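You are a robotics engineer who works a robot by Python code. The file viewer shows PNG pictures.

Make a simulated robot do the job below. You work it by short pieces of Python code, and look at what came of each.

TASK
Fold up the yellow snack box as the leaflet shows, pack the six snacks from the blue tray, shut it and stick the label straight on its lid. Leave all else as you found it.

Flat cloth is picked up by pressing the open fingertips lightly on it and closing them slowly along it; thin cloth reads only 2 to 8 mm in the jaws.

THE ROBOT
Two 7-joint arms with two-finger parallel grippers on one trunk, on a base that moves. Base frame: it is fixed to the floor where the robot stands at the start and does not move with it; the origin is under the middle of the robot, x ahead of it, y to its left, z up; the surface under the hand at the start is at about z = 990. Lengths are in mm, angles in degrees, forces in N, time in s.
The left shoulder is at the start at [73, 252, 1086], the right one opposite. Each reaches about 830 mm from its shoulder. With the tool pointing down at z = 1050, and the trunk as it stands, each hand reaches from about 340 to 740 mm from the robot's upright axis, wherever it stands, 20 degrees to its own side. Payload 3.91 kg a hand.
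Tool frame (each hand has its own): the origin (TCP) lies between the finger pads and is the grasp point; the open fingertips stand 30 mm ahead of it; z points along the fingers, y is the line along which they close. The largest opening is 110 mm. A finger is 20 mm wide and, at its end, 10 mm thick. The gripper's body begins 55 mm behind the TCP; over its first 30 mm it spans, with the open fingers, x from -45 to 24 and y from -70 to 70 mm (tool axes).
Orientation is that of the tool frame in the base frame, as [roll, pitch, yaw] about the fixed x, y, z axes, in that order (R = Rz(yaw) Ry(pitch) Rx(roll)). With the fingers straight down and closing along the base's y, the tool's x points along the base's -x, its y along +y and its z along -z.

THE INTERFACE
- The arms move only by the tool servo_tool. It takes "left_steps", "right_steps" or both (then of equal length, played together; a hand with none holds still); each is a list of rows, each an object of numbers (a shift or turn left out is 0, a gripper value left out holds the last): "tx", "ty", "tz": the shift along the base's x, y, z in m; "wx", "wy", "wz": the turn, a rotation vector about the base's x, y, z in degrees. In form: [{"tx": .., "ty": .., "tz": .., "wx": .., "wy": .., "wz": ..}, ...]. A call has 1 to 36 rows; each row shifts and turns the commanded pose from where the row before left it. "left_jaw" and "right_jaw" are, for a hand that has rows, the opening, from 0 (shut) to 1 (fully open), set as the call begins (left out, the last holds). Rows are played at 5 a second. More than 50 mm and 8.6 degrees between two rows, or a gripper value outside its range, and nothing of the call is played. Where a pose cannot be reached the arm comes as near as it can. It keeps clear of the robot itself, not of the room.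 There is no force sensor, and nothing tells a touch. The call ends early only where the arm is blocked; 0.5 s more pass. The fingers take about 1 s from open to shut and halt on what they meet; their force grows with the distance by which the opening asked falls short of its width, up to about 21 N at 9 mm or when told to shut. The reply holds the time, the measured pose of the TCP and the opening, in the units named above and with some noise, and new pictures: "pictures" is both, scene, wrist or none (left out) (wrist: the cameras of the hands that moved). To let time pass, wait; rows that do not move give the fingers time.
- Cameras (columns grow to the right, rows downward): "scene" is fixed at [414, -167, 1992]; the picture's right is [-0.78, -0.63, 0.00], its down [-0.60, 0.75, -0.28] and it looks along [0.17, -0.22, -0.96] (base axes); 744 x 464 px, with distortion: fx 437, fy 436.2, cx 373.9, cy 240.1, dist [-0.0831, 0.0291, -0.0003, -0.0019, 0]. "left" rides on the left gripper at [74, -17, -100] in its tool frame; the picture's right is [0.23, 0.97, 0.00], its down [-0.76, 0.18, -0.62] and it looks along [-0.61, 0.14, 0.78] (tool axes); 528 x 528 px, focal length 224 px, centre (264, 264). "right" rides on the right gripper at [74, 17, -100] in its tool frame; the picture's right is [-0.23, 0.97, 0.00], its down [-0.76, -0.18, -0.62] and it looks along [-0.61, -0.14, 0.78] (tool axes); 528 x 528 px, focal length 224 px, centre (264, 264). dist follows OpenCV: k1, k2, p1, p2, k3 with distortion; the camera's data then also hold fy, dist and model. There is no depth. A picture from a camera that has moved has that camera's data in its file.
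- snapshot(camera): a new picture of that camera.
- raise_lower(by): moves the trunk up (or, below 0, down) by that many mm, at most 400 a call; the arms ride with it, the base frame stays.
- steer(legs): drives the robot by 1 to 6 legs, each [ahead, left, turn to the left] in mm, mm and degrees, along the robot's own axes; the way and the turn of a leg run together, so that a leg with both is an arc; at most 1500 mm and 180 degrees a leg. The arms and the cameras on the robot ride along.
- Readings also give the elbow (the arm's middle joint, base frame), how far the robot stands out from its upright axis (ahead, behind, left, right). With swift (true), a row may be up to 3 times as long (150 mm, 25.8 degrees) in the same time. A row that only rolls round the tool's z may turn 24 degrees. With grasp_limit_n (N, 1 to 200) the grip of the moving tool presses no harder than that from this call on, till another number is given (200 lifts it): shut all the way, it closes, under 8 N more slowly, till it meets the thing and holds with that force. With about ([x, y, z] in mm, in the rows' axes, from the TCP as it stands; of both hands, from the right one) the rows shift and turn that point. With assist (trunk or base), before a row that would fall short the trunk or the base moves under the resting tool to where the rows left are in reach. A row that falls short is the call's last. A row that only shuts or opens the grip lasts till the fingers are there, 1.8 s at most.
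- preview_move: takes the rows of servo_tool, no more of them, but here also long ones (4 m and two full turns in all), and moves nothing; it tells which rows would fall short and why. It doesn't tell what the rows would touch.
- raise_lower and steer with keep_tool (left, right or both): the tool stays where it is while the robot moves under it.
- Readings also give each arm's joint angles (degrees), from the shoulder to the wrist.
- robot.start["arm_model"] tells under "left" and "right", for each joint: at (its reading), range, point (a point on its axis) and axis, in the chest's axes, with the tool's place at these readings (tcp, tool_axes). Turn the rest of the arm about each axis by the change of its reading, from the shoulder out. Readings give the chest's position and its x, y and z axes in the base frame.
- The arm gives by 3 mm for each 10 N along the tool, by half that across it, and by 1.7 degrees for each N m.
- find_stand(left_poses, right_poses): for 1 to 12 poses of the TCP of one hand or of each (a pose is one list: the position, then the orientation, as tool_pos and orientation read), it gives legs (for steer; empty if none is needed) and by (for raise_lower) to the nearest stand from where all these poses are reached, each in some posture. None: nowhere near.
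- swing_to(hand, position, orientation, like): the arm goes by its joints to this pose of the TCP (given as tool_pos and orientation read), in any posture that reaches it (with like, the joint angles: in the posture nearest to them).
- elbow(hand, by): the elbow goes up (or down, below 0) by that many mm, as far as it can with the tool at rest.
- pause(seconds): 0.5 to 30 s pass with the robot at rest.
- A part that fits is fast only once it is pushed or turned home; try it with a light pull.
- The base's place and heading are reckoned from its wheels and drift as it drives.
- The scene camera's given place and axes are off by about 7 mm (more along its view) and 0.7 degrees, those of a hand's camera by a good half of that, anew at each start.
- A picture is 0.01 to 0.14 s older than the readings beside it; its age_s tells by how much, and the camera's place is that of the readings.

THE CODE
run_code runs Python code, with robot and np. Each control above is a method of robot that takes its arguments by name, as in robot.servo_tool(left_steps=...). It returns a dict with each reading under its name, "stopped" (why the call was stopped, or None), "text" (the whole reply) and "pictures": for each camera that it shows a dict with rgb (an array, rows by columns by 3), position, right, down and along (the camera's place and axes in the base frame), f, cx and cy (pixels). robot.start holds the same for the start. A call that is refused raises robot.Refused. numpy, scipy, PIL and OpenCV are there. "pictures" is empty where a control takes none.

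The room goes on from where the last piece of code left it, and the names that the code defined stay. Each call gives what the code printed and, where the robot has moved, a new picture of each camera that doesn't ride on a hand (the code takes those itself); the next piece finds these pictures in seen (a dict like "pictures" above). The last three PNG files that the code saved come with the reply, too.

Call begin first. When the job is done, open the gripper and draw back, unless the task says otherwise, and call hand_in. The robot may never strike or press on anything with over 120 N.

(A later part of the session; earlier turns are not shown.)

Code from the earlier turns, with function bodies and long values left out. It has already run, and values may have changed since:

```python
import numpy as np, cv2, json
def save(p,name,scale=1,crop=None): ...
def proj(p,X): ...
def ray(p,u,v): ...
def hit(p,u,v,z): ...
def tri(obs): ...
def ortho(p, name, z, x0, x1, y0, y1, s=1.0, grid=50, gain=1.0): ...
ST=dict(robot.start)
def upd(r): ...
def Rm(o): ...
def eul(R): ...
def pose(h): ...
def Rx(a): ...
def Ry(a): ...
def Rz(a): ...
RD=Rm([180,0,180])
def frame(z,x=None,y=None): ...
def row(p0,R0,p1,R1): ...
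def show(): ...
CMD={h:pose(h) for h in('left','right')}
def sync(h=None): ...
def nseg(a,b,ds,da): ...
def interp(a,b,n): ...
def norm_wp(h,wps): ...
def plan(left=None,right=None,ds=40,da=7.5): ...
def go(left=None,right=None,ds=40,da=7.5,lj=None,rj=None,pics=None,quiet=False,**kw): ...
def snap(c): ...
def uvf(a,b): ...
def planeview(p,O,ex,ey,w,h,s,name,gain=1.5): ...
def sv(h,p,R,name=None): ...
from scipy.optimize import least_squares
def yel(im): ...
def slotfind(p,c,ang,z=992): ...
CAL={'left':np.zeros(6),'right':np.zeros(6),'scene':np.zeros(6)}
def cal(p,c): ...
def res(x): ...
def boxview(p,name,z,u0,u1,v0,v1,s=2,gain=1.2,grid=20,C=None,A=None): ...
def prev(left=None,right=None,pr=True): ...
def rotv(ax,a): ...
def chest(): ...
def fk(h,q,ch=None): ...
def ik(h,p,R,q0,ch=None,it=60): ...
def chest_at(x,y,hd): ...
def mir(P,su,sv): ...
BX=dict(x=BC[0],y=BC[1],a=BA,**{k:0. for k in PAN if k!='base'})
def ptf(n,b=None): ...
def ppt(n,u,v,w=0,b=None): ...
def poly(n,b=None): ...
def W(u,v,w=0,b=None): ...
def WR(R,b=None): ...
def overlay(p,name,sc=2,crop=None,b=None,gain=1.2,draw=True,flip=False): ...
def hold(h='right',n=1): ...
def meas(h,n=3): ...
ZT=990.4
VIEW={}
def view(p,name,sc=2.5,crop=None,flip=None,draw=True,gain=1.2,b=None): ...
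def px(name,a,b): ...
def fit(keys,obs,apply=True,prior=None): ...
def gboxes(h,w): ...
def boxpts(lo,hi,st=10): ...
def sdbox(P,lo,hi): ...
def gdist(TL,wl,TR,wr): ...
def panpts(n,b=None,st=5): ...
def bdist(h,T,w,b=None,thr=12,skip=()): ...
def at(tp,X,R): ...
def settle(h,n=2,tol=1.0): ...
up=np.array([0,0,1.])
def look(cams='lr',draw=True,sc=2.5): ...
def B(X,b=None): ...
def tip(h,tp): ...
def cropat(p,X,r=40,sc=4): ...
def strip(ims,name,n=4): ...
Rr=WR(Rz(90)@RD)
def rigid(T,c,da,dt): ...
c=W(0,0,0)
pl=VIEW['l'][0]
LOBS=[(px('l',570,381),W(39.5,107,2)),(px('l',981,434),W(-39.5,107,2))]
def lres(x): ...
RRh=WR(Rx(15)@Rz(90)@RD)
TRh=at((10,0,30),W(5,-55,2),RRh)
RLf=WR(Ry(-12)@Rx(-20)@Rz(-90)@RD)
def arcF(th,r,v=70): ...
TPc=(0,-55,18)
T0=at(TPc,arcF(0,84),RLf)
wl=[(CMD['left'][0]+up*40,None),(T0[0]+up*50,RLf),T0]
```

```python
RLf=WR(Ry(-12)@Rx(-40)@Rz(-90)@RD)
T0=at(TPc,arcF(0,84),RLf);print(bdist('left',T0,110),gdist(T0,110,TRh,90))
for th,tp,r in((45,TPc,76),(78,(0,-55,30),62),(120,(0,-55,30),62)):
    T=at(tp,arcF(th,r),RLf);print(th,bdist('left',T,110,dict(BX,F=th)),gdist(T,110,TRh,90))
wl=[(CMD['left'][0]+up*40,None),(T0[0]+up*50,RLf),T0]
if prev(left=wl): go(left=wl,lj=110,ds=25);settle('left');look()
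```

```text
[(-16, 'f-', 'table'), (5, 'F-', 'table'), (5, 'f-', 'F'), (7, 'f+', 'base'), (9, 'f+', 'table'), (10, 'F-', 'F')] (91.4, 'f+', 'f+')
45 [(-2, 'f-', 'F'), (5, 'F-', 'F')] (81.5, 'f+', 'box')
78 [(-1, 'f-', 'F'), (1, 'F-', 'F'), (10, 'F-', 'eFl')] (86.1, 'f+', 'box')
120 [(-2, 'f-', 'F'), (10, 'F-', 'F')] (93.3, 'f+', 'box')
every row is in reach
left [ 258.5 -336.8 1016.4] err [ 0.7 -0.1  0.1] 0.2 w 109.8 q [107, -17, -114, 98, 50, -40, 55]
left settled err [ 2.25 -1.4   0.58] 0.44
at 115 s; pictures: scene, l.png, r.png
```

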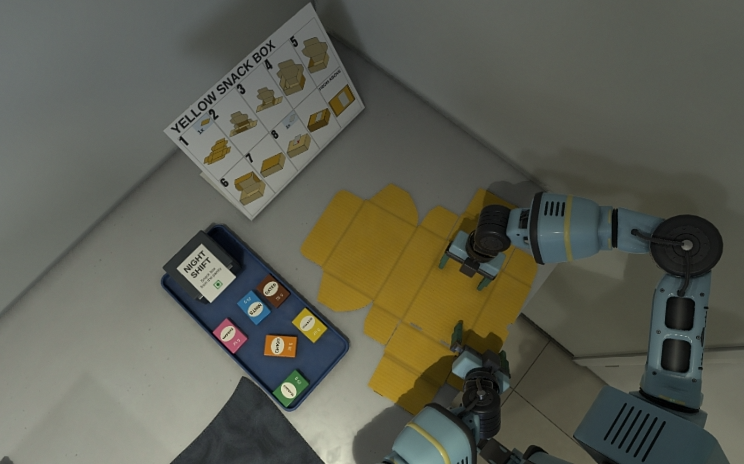

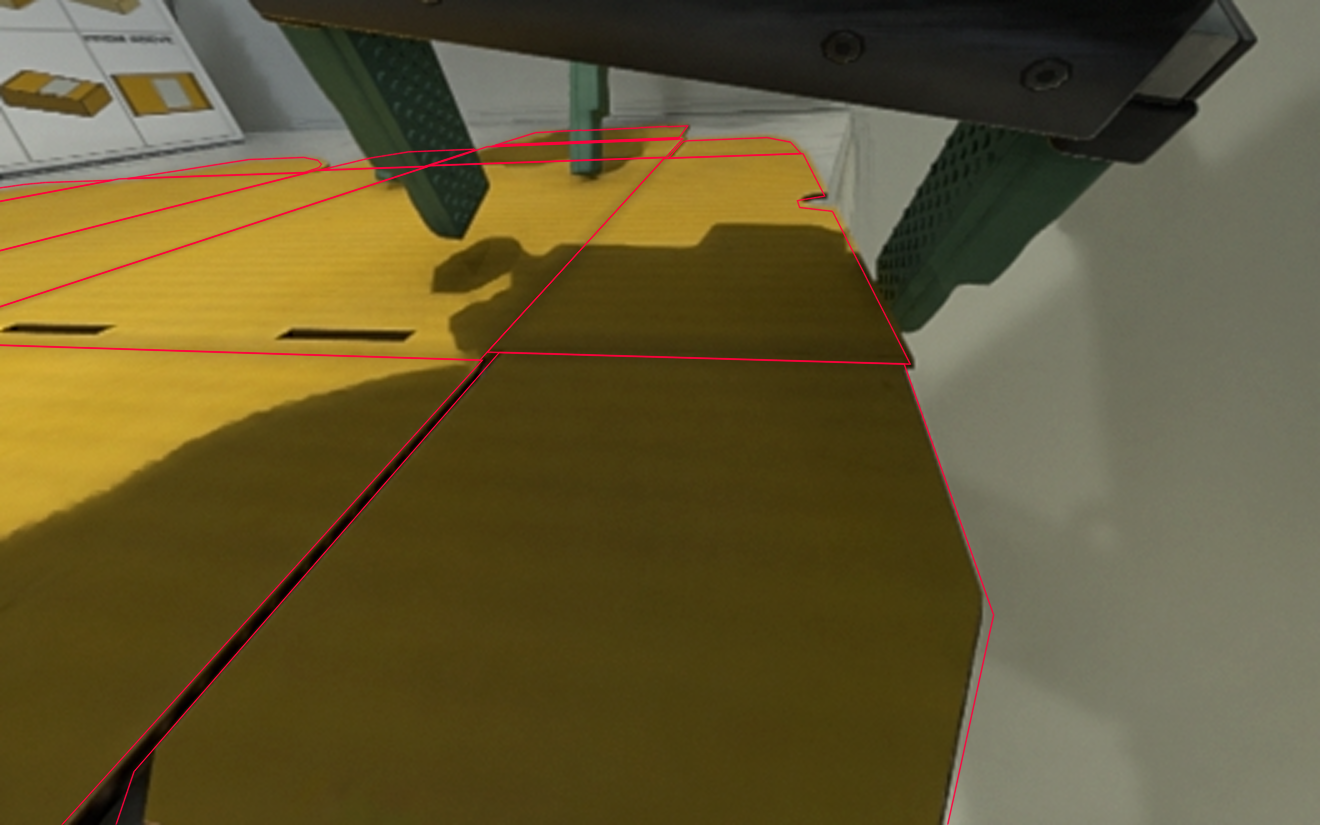

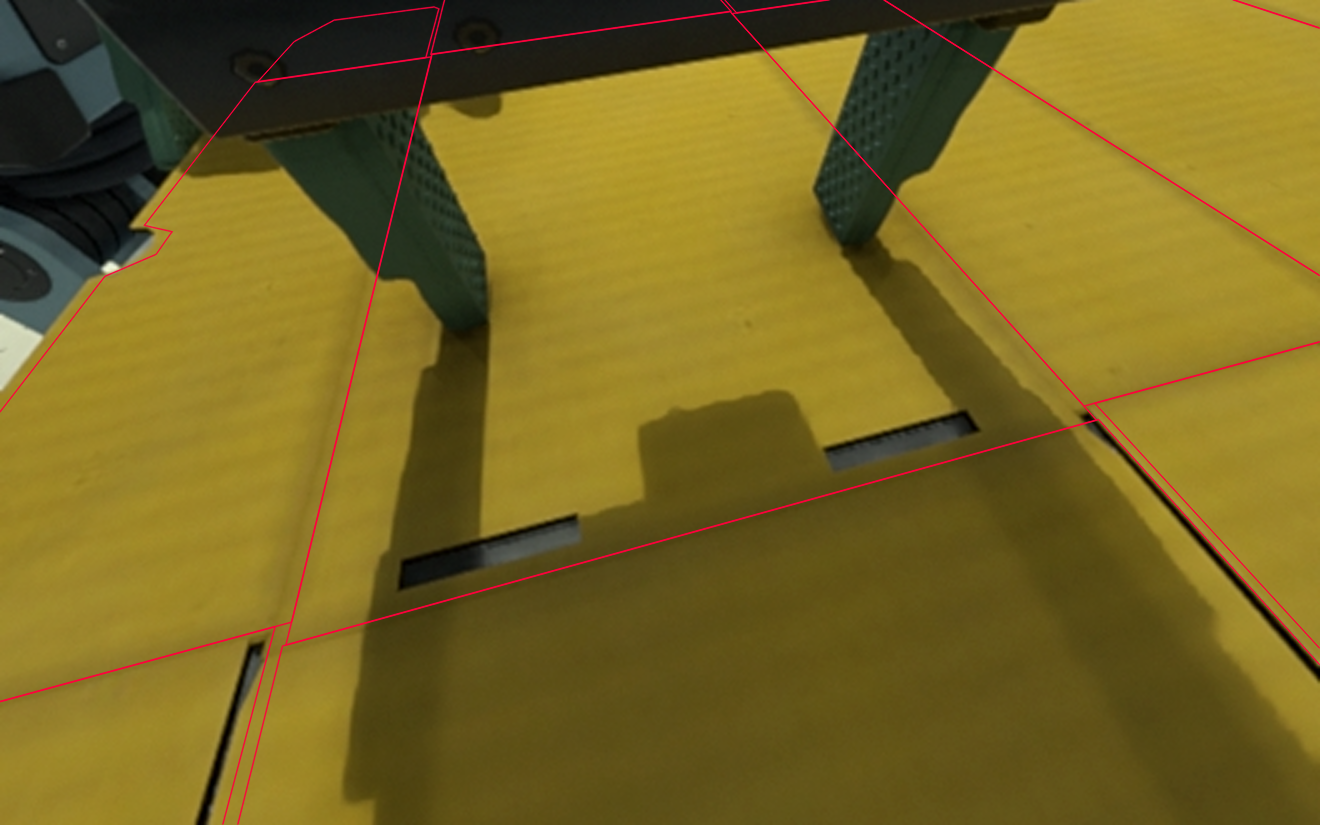

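```python
ims=[]
for th,r in((0,78),(0,73.5),(10,73),(20,73),(30,73),(40,73),(50,72.5)):
    go(left=[at(TPc,arcF(th,r),RLf)],ds=8,quiet=True);X=B(tip('left',TPc));print(th,X,np.hypot(X[0]+74.5,X[2]-1).round(1))
    ims.append(cv2.resize(snap('left')['rgb'][:330][::-1,::-1],None,fx=0.75,fy=0.75))
strip(ims,'st.png')
BX['F']=50;look()
```

```text
0 [-153.04   68.83    1.06] 78.5
0 [-150.74   70.25    1.03] 76.2
10 [-149.65   70.64   13.36] 76.2
20 [-146.47   70.02   24.32] 75.7
30 [-140.56   70.07   36.59] 75.0
40 [-133.83   70.38   47.29] 75.2
50 [-123.9    70.99   55.69] 73.7
at 120 s; pictures: scene, st.png, l.png, r.png
```

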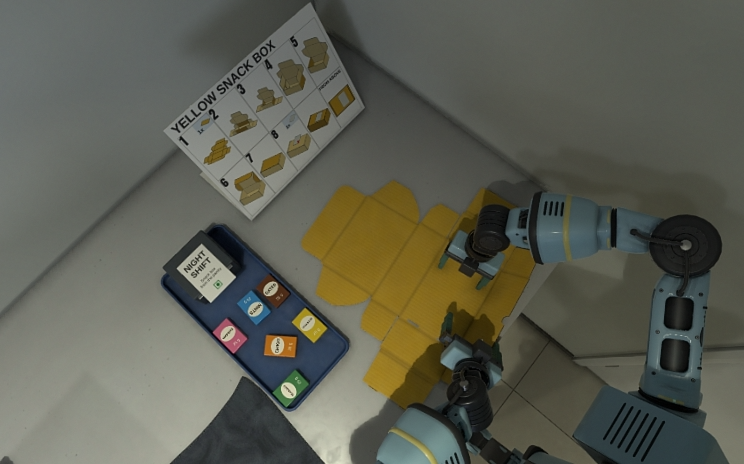

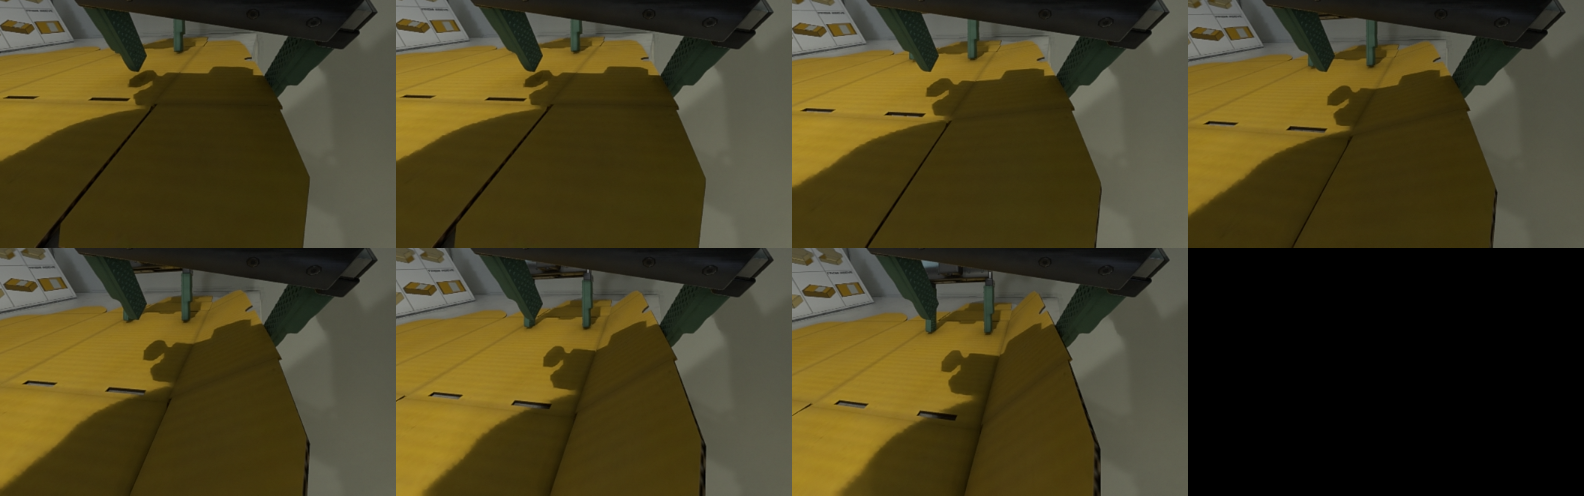

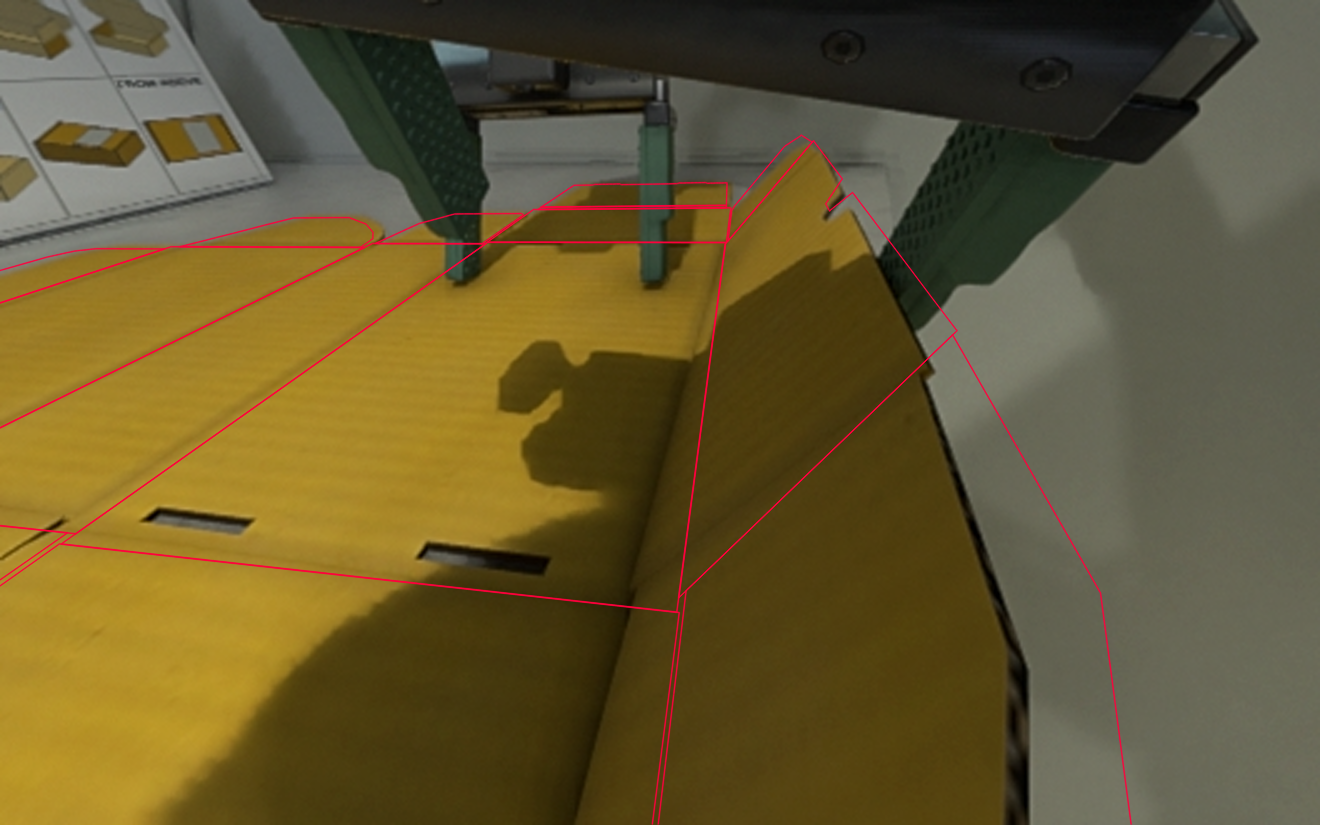

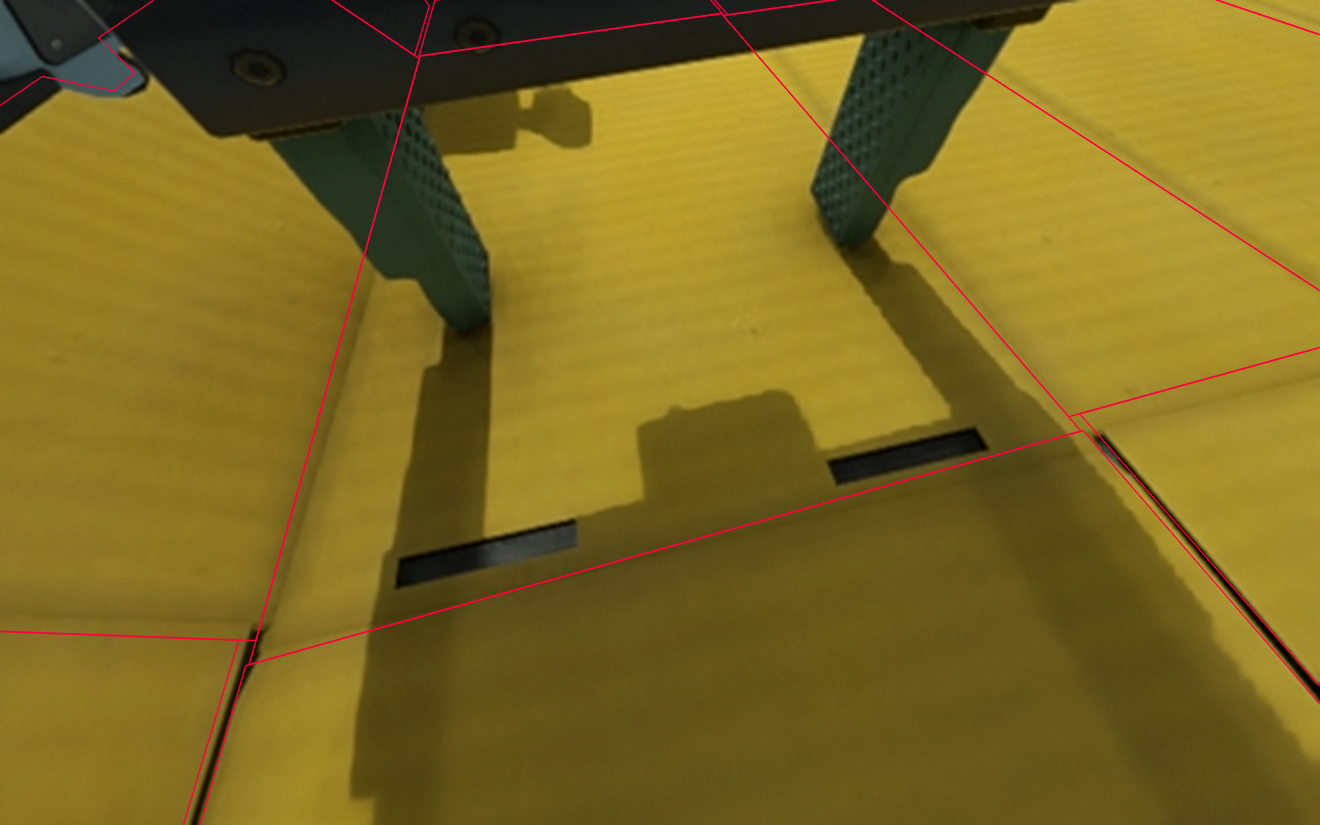

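```python
fit(['x','y','a','F'],[('r','base',(-39.5,-107,1),(487,553)),('r','base',(39.5,-107,1),(908,455)),('l','base',(39.5,107,1),(198,520)),('l','base',(-39.5,107,1),(484,558)),('l','F',(-152,110,1),(932,371))])
RLf=WR(Ry(-12)@Rx(-40)@Rz(-90)@RD);TPt=(0,-55,30)
go(left=[at(TPc,arcF(58,75),RLf),at(TPc,arcF(70,75),RLf),at(TPt,arcF(80,63),RLf),at(TPt,arcF(90,63),RLf)],ds=8)
BX['F']=90;view(cal(snap('left'),'left'),'l0')
go(left=[at(TPt,W(-120,70,55),RLf),at(TPt,W(-150,70,50),RLf)],ds=10)
look('l')
```

```text
{'x': 380.5, 'y': -403.6, 'a': 5.7, 'F': 44.3} res [1.0, -0.2, -1.5, -0.2, 3.7, 0.3, 1.0, -0.7, -1.8, 2.6]
left [ 345.8 -317.5 1090.1] err [-0.5 -0.2  1.8] 0.6 w 110.0 q [113, -9, -109, 90, 80, -33, 22]
left [ 270.8 -326.2 1074.3] err [-0.3 -1.4 -0. ] 0.4 w 110.0 q [113, -12, -108, 100, 63, -39, 43]
at 125 s; pictures: scene, l0.png, l.png
```

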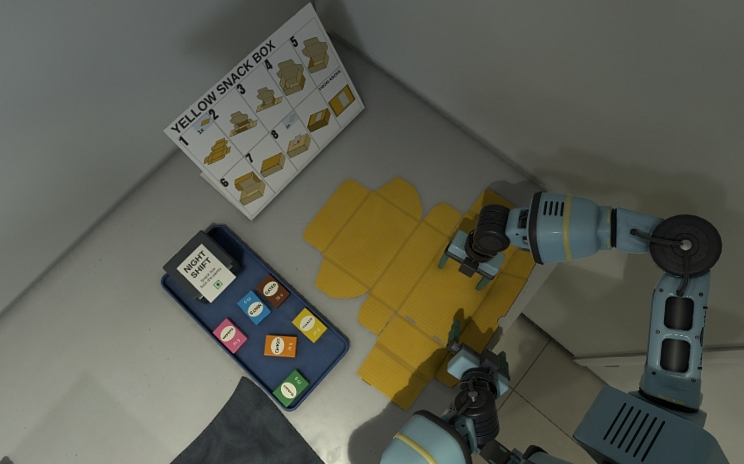

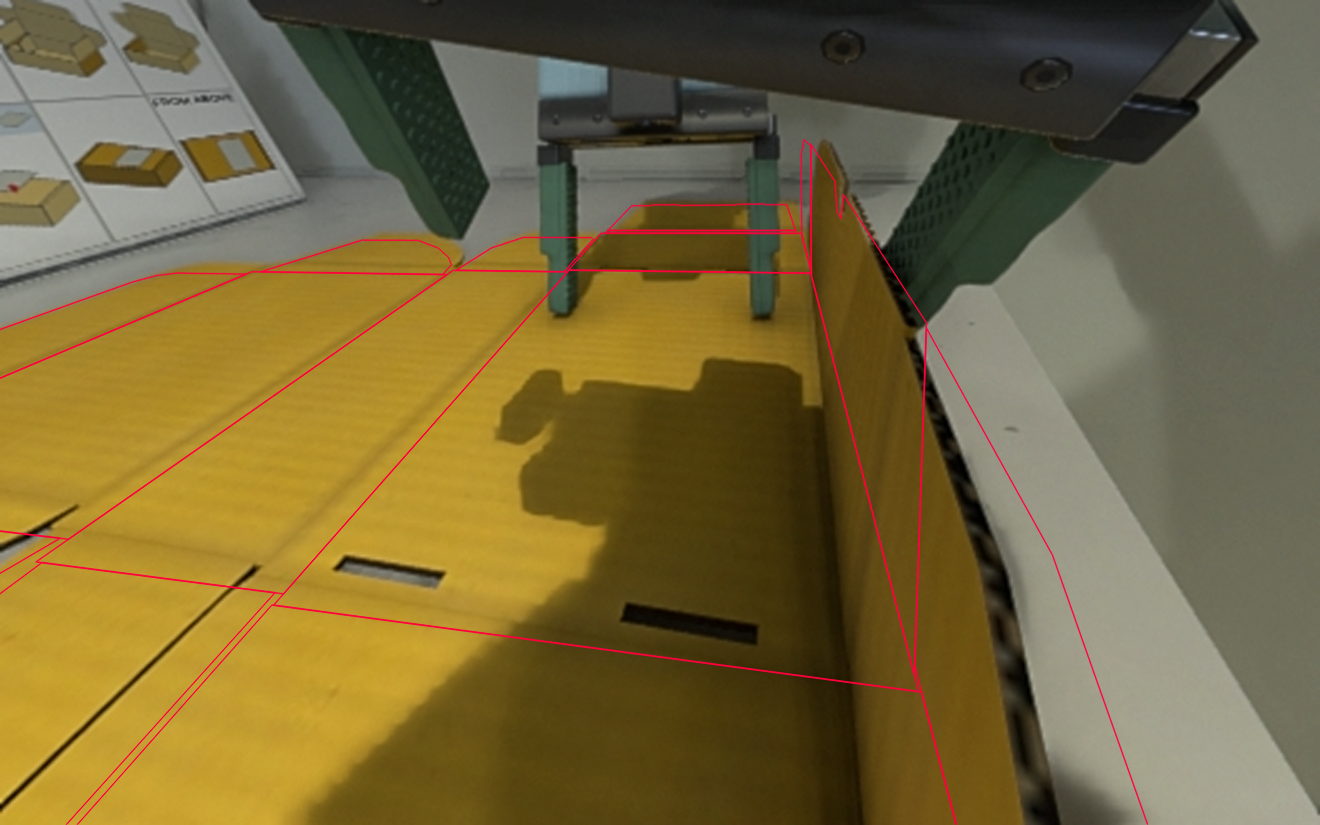

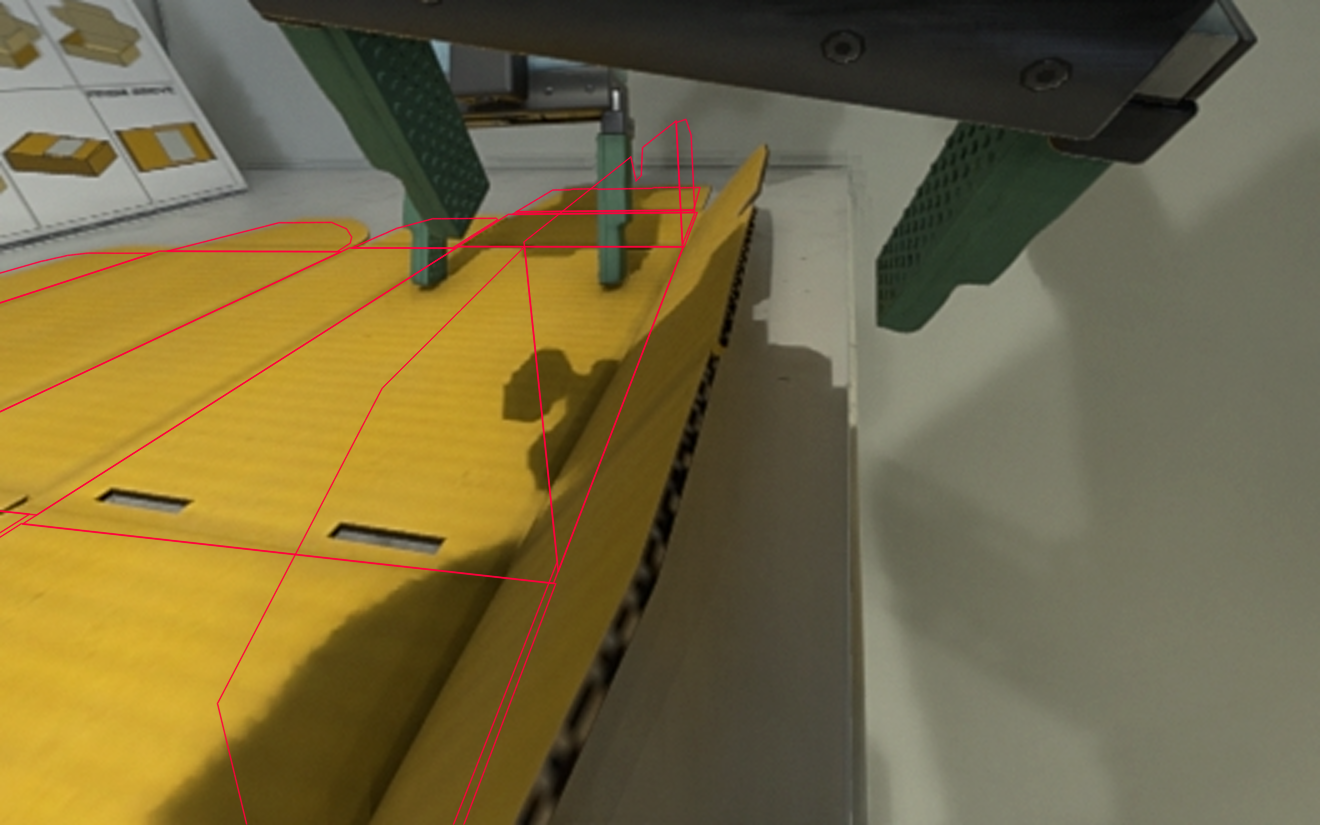

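```python
fit(['x','y','a','F'],[('l0','base',(39.5,107,1),(390,572)),('l0','base',(-39.5,107,1),(690,623)),('l0','base',(76,110,1),(257,567)),('l0','F',(-152,110,1),(910,332)),('l0','F',(-152,-110,1),(829,143))])
fit(['x','y','a','F'],[('l','base',(39.5,107,1),(144,500)),('l','base',(-39.5,107,1),(387,538)),('l','F',(-152,110,1),(718,348)),('l','F',(-152,-110,1),(766,150))])
robot.pause(seconds=10)
look('lr')
```

```text
{'x': 386.5, 'y': -405.5, 'a': 2.7, 'F': 82.8} res [1.5, -0.4, 0.1, -1.4, -1.2, 2.0, -0.3, 1.1, 1.0, -0.6]
{'x': 383.8, 'y': -405.3, 'a': 2.1, 'F': 49.8} res [1.0, 1.1, 0.6, -0.2, -0.6, 2.1, -1.3, 0.3]
at 135 s; pictures: scene, l.png, r.png
```

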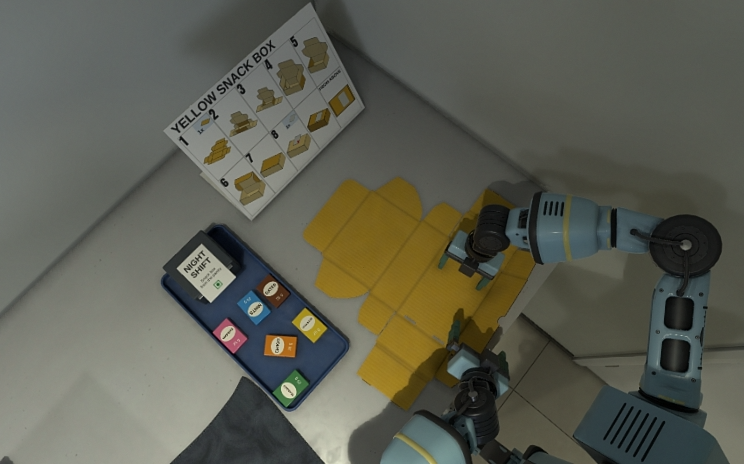

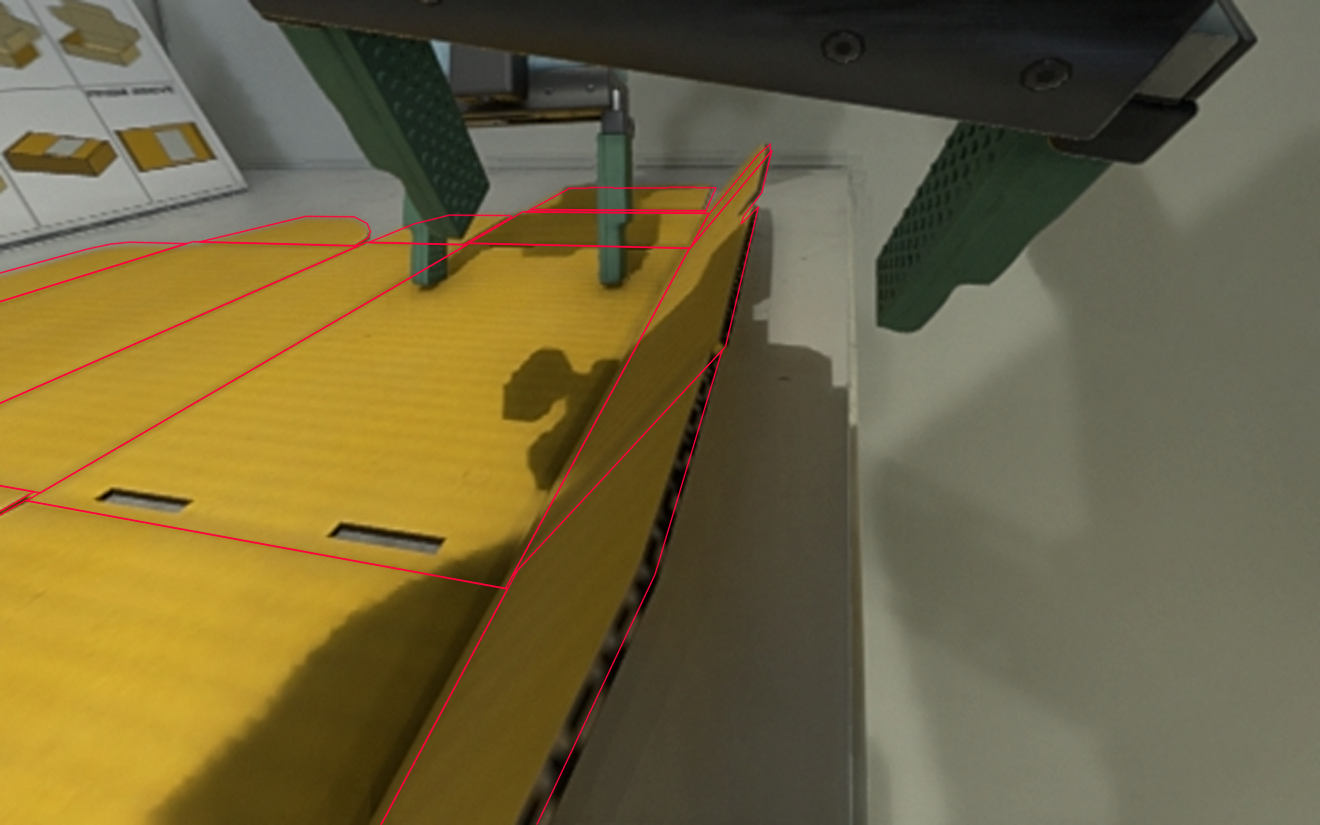

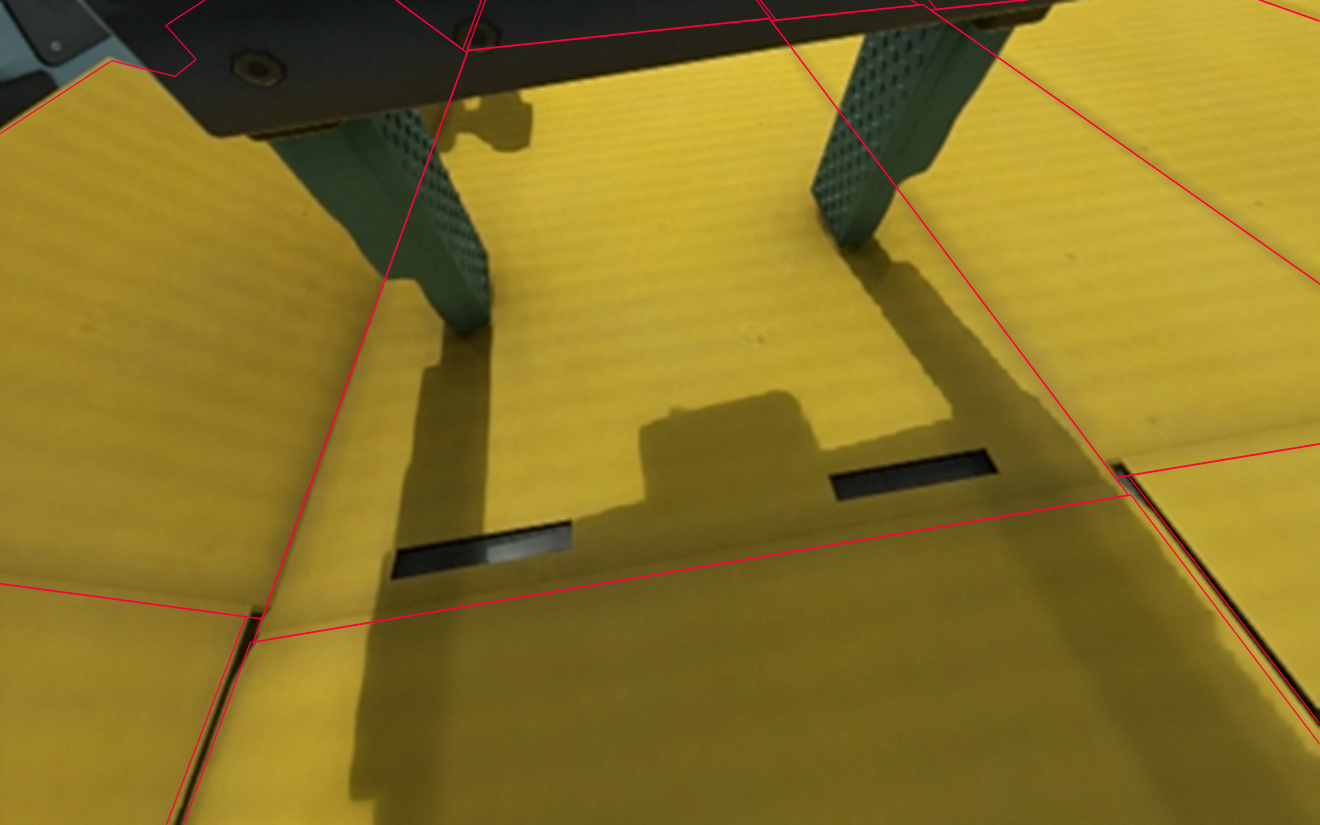

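```python
def grip(n,uv,d,sy=1,b=None,w=0.):
    # fingertip centre at panel point uv, fingers pointing along flat direction d, tool y = sy*panel normal
    R,t=ptf(n,b);Rt=R@frame(np.r_[d,0],y=[0,0,sy]);return at((0,0,30),R@np.r_[uv,w]+t,Rt)
def dirv(a): return np.array([np.cos(np.radians(a)),np.sin(np.radians(a))])
def GF(th,tilt=38,r=33,v=35): return grip('F',(-74.5-r,v),dirv(-tilt),1,dict(BX,F=th))
print(GF(50)[1],CMD['left'][1])
for th in(50,70,90,125): print(th,bdist('left',GF(th),2,dict(BX,F=th)))
TRa=([430,-600,1180],Rz(60)@RD)
prev(left=[GF(t) for t in(75,90,105,120,135)],right=[(CMD['right'][0]+up*100,None),TRa])
```

```text
[[ 0.37  0.77  0.53]
 [ 0.8   0.03 -0.6 ]
 [-0.47  0.64 -0.6 ]] [[ 0.06  0.97  0.22]
 [ 0.78  0.1  -0.62]
 [-0.63  0.21 -0.75]]
50 [(0, 'F+', 'F'), (0, 'F-', 'F'), (0, 'f+', 'F'), (0, 'f-', 'F'), (7, 'body', 'F'), (9, 'body', 'eFl')]
70 [(0, 'F+', 'F'), (0, 'F-', 'F'), (0, 'f+', 'F'), (0, 'f-', 'F'), (7, 'body', 'F'), (9, 'body', 'eFl')]
90 [(0, 'F+', 'F'), (0, 'F-', 'F'), (0, 'f+', 'F'), (0, 'f-', 'F'), (7, 'body', 'F'), (9, 'body', 'eFl')]
125 [(0, 'F+', 'F'), (0, 'F-', 'F'), (0, 'f+', 'F'), (0, 'f-', 'F'), (7, 'body', 'F'), (9, 'body', 'eFl')]
left hand would fall short: row 5 (row 5: the arm would meet the robot's body; short by 13.0 mm and 13.0 degrees; the last pose is in reach with the trunk moved by -100.0 mm; with assist the robot looks for a place from which the rows are in reach)
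at 135 s; pictures: scene
```

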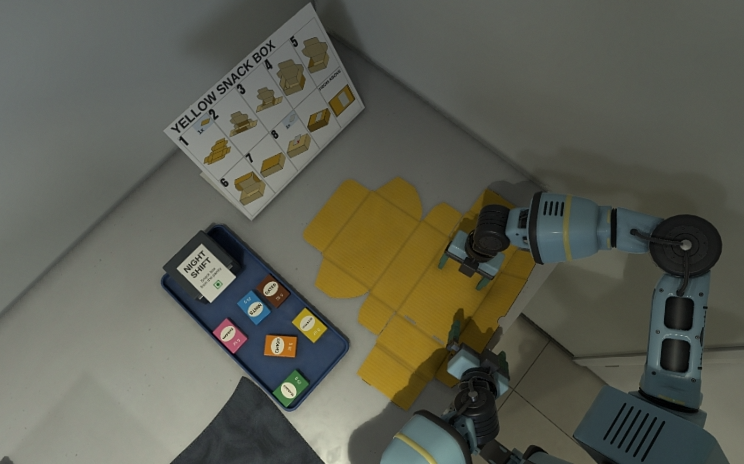

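```python
def GF(th,tilt=25,r=27,v=-45): return grip('F',(-74.5-r,v),dirv(tilt),-1,dict(BX,F=th))
print(GF(90)[1],CMD['right'][1])
for th in(50,90,130): print(th,bdist('right',GF(th),2,dict(BX,F=th)))
def back(T,d): return (T[0]-T[1][:,2]*d,T[1])
go(left=[(CMD['left'][0]+[0,20,50],None),([330,-150,1150],Rx(-30)@Rz(-90)@RD)],ds=30)
wr=[(CMD['right'][0]+up*90,None),back(GF(52),70),GF(52)]
prev(right=wr+[GF(t) for t in(75,90,105,120,135)])
```

```text
[[ 0.03 -1.   -0.02]
 [-0.91 -0.04  0.42]
 [-0.42 -0.   -0.91]] [[ 0.13 -0.99 -0.04]
 [-0.96 -0.14  0.26]
 [-0.26  0.   -0.97]]
50 [(0, 'F+', 'F'), (0, 'F-', 'F'), (0, 'f+', 'F'), (0, 'f-', 'F'), (11, 'f+', 'table')]
90 [(0, 'F+', 'F'), (0, 'F-', 'F'), (0, 'f+', 'F'), (0, 'f-', 'F')]
130 [(0, 'F+', 'F'), (0, 'F-', 'F'), (0, 'f+', 'F'), (0, 'f-', 'F'), (10, 'f-', 'base'), (11, 'f-', 'table')]
left [ 329.8 -150.  1149.9] err [-0.2  0.  -0.1] 0.6 w 110.0 q [116, 18, -100, 108, 108, -51, -4]
every row is in reach
at 137 s; pictures: scene
```

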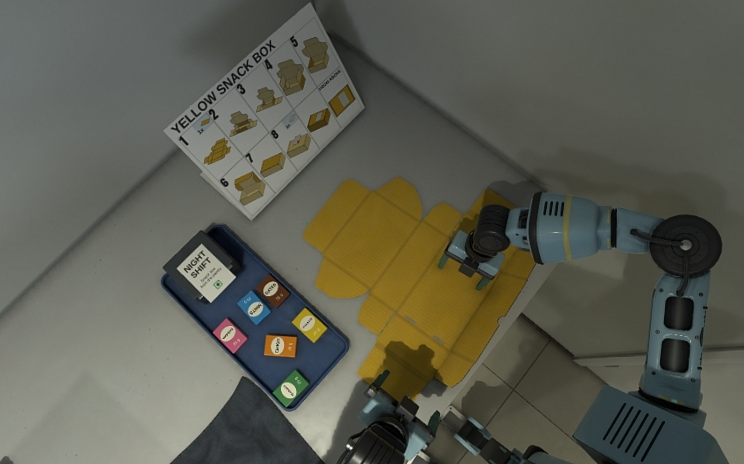

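```python
go(right=wr[:1],ds=25)
go(right=wr[1:2],rj=22,ds=25)
settle('right',1)
go(right=[back(GF(52),25)],ds=15)
look('lr')
```

```text
right [ 386.7 -454.  1106.4] err [-0.9  0.9 -1.6] 0.2 w 89.8 q [-33, 121, 30, 102, 126, -67, -77]
right [ 236.9 -497.3 1085.7] err [-3.2  0.6  1.6] 0.7 w 22.2 q [-21, 42, 54, 136, 90, -88, -89]
right settled err [ 1.18  1.06 -1.29] 0.56
right [ 265.9 -477.1 1049.9] err [ 1.4  0.8 -2.1] 0.6 w 22.2 q [-19, 42, 43, 135, 83, -82, -88]
at 143 s; pictures: scene, l.png, r.png
```

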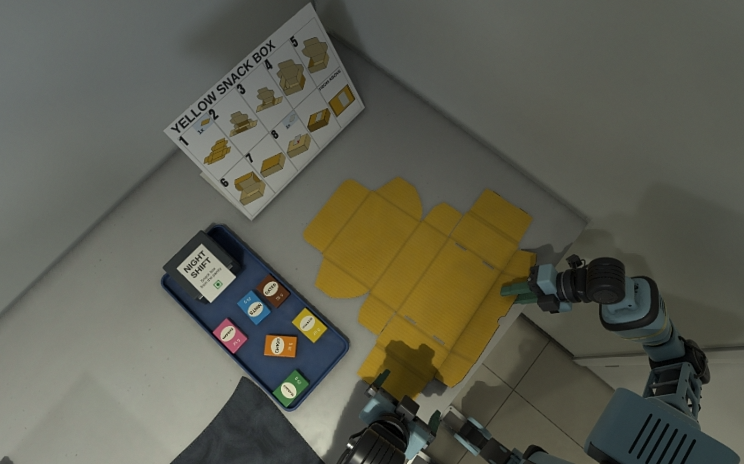

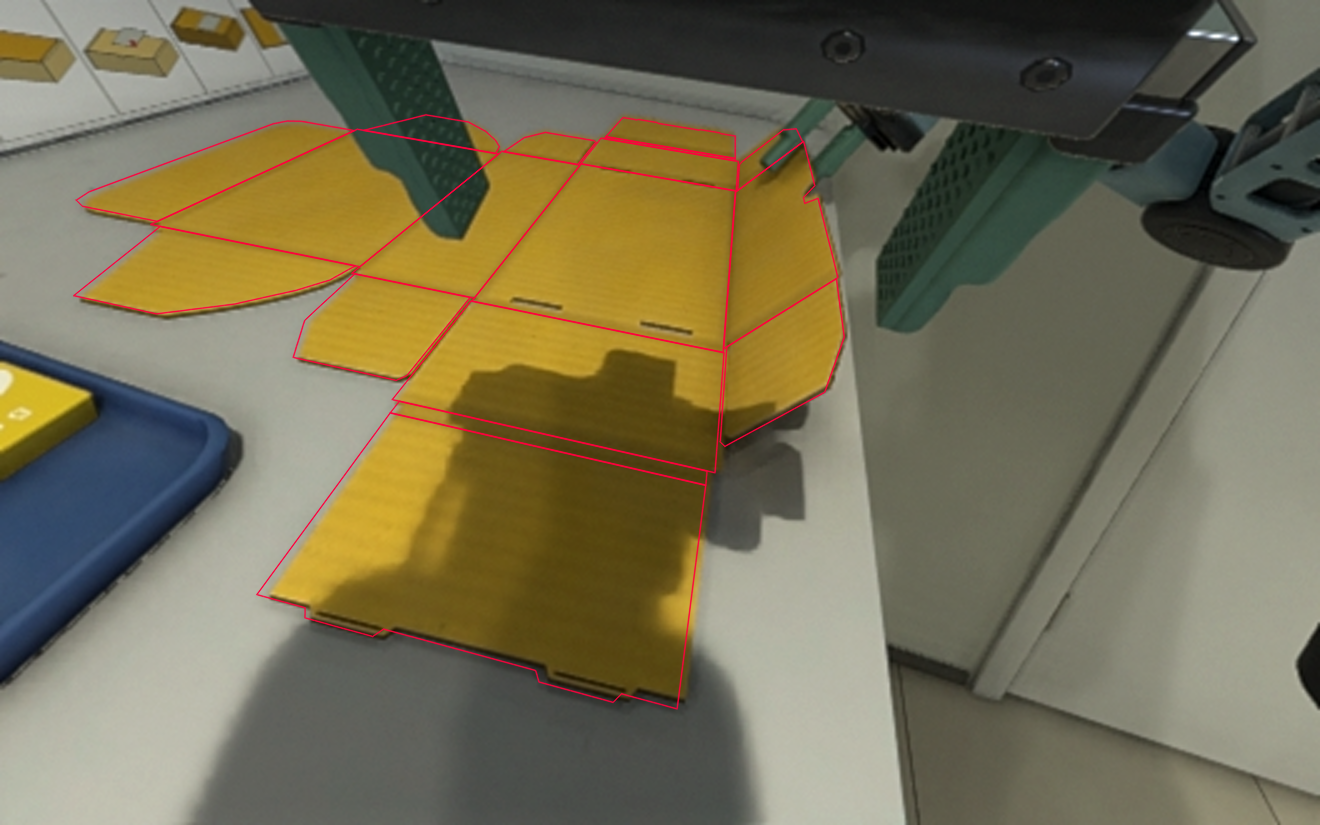

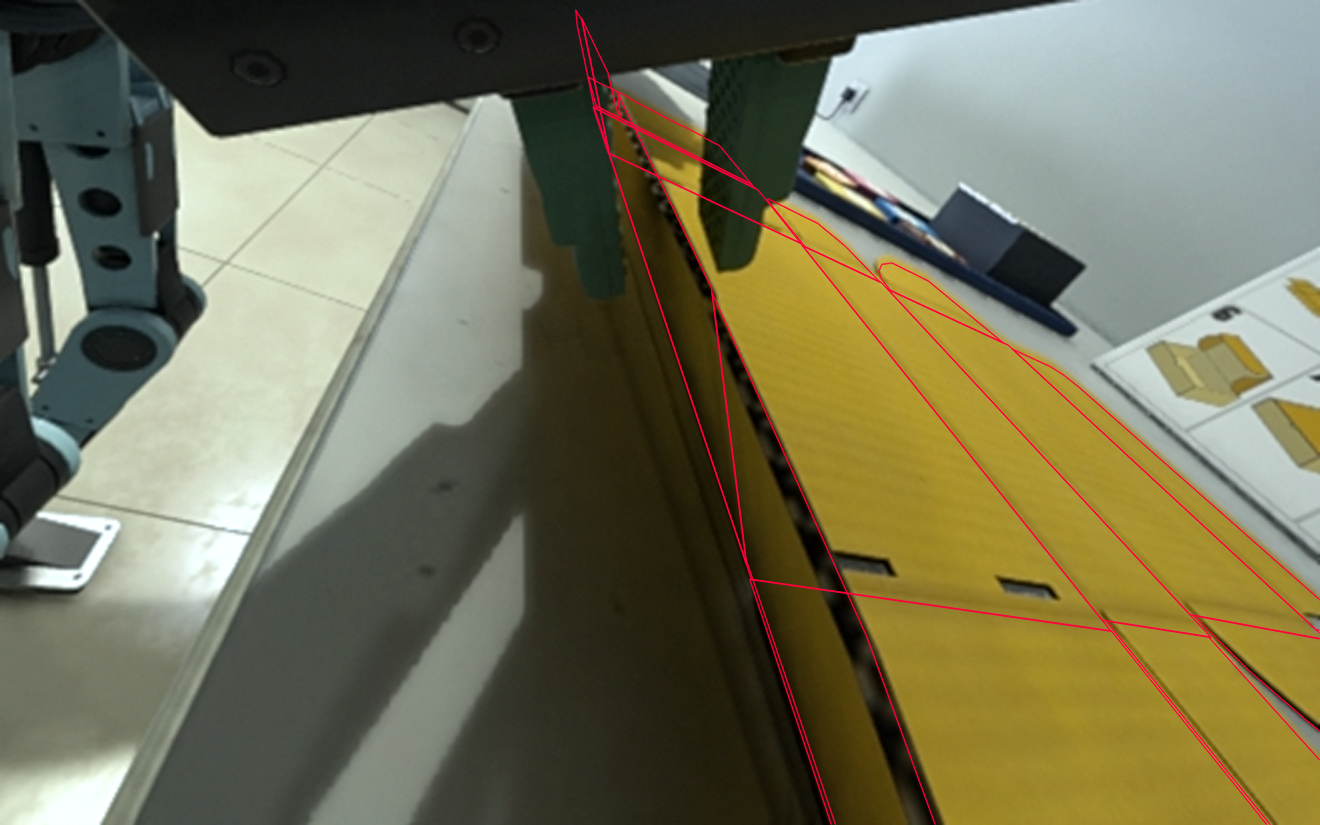

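```python
print(ST['right_elbow'])
upd(robot.elbow(hand='right',by=200));show()
settle('right',1)
go(right=[GF(51)],ds=12)
go(rj=0);hold('right',3);print(ST['right_width'])
go(right=[GF(t) for t in range(56,119,6)]+[GF(118)],ds=15,da=4)
print(ST['right_elbow'])
BX['F']=118;look('lr')
```

```text
[-108.4, -573.0, 1038.2]
left [330.7, -152.4, 1150.1] [-179.6, 30.0, 89.9] w 110.0 q [117.2, 17.9, -100.7, 107.8, 108.7, -50.5, -4.5] elb [285.4, 246.2, 1358.6]
right [265.7, -477.0, 1050.4] [-139.6, 19.7, -72.1] w 22.2 q [-64.7, 64.2, 63.1, 134.7, 94.6, -45.9, -87.0] elb [-135.6, -643.4, 1206.5]
base [-27.5, -81.7, 0.0] out [431.0, 280.0, 386.0, 633.0] chest [-42.9, -81.3, 1260.1] trunk [-510.0, 4.0] clock 144.5
right settled err [ 0.17 -0.46  0.04] 0.21
right [ 275.9 -467.4 1033.1] err [-1.4 -0.5 -0.4] 0.1 w 22.2 q [-57, 65, 54, 135, 89, -44, -85]
right [ 276.9 -467.6 1034.2] err [-0.4 -0.7  0.7] 0.4 w 2.7 q [-57, 65, 54, 135, 89, -44, -85]
2.7
right [ 338.3 -464.9 1039.1] err [ 1.5 -0.2 -0.1] 0.1 w 2.7 q [-54, 119, 40, 91, 136, -84, -74]
[148.1, -616.0, 1314.0]
at 152 s; pictures: scene, l.png, r.png
```

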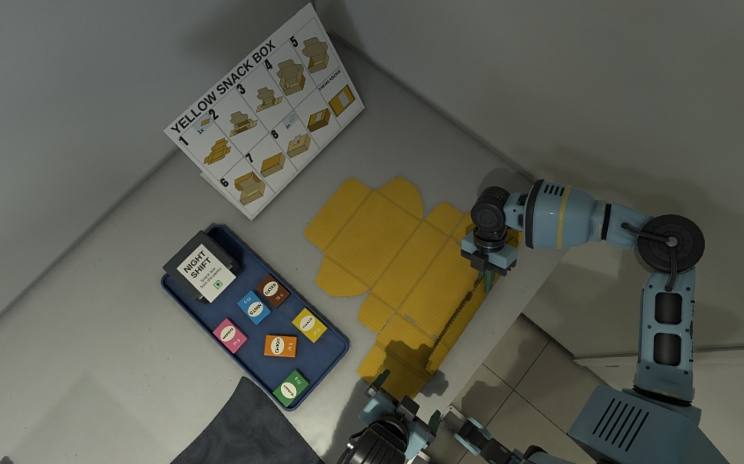

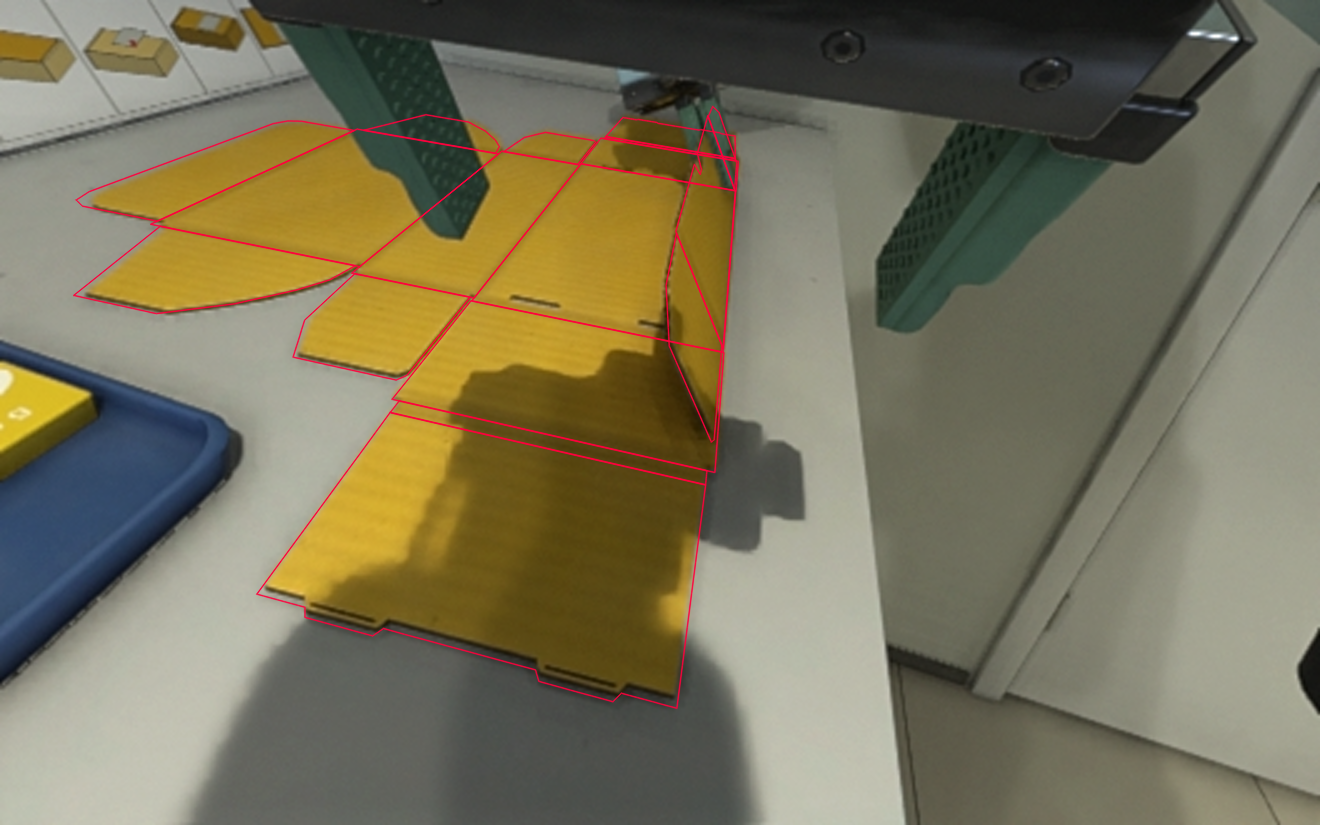

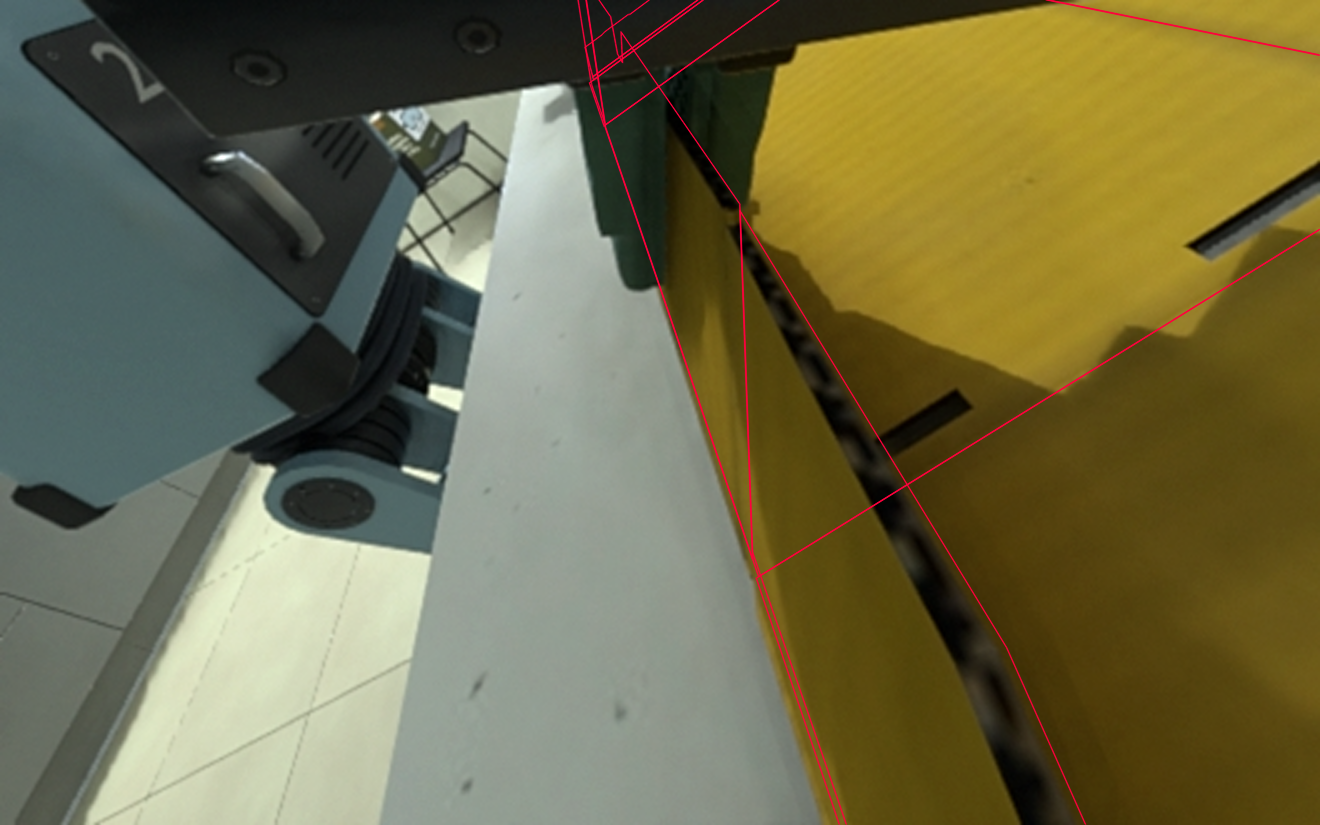

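```python
go(right=[GF(t) for t in(110,102,94,86)],ds=15,da=4)
go(rj=40);hold('right',2)
BX['F']=86;look('lr')
```

```text
right [ 307.3 -465.6 1045.5] err [-0.3  0.2  0. ] 0.3 w 2.7 q [-40, 92, 40, 117, 110, -69, -70]
right [ 307.  -467.1 1044.3] err [-0.6 -1.3 -1.2] 0.3 w 39.8 q [-40, 92, 40, 116, 110, -69, -71]
at 156 s; pictures: scene, l.png, r.png
```

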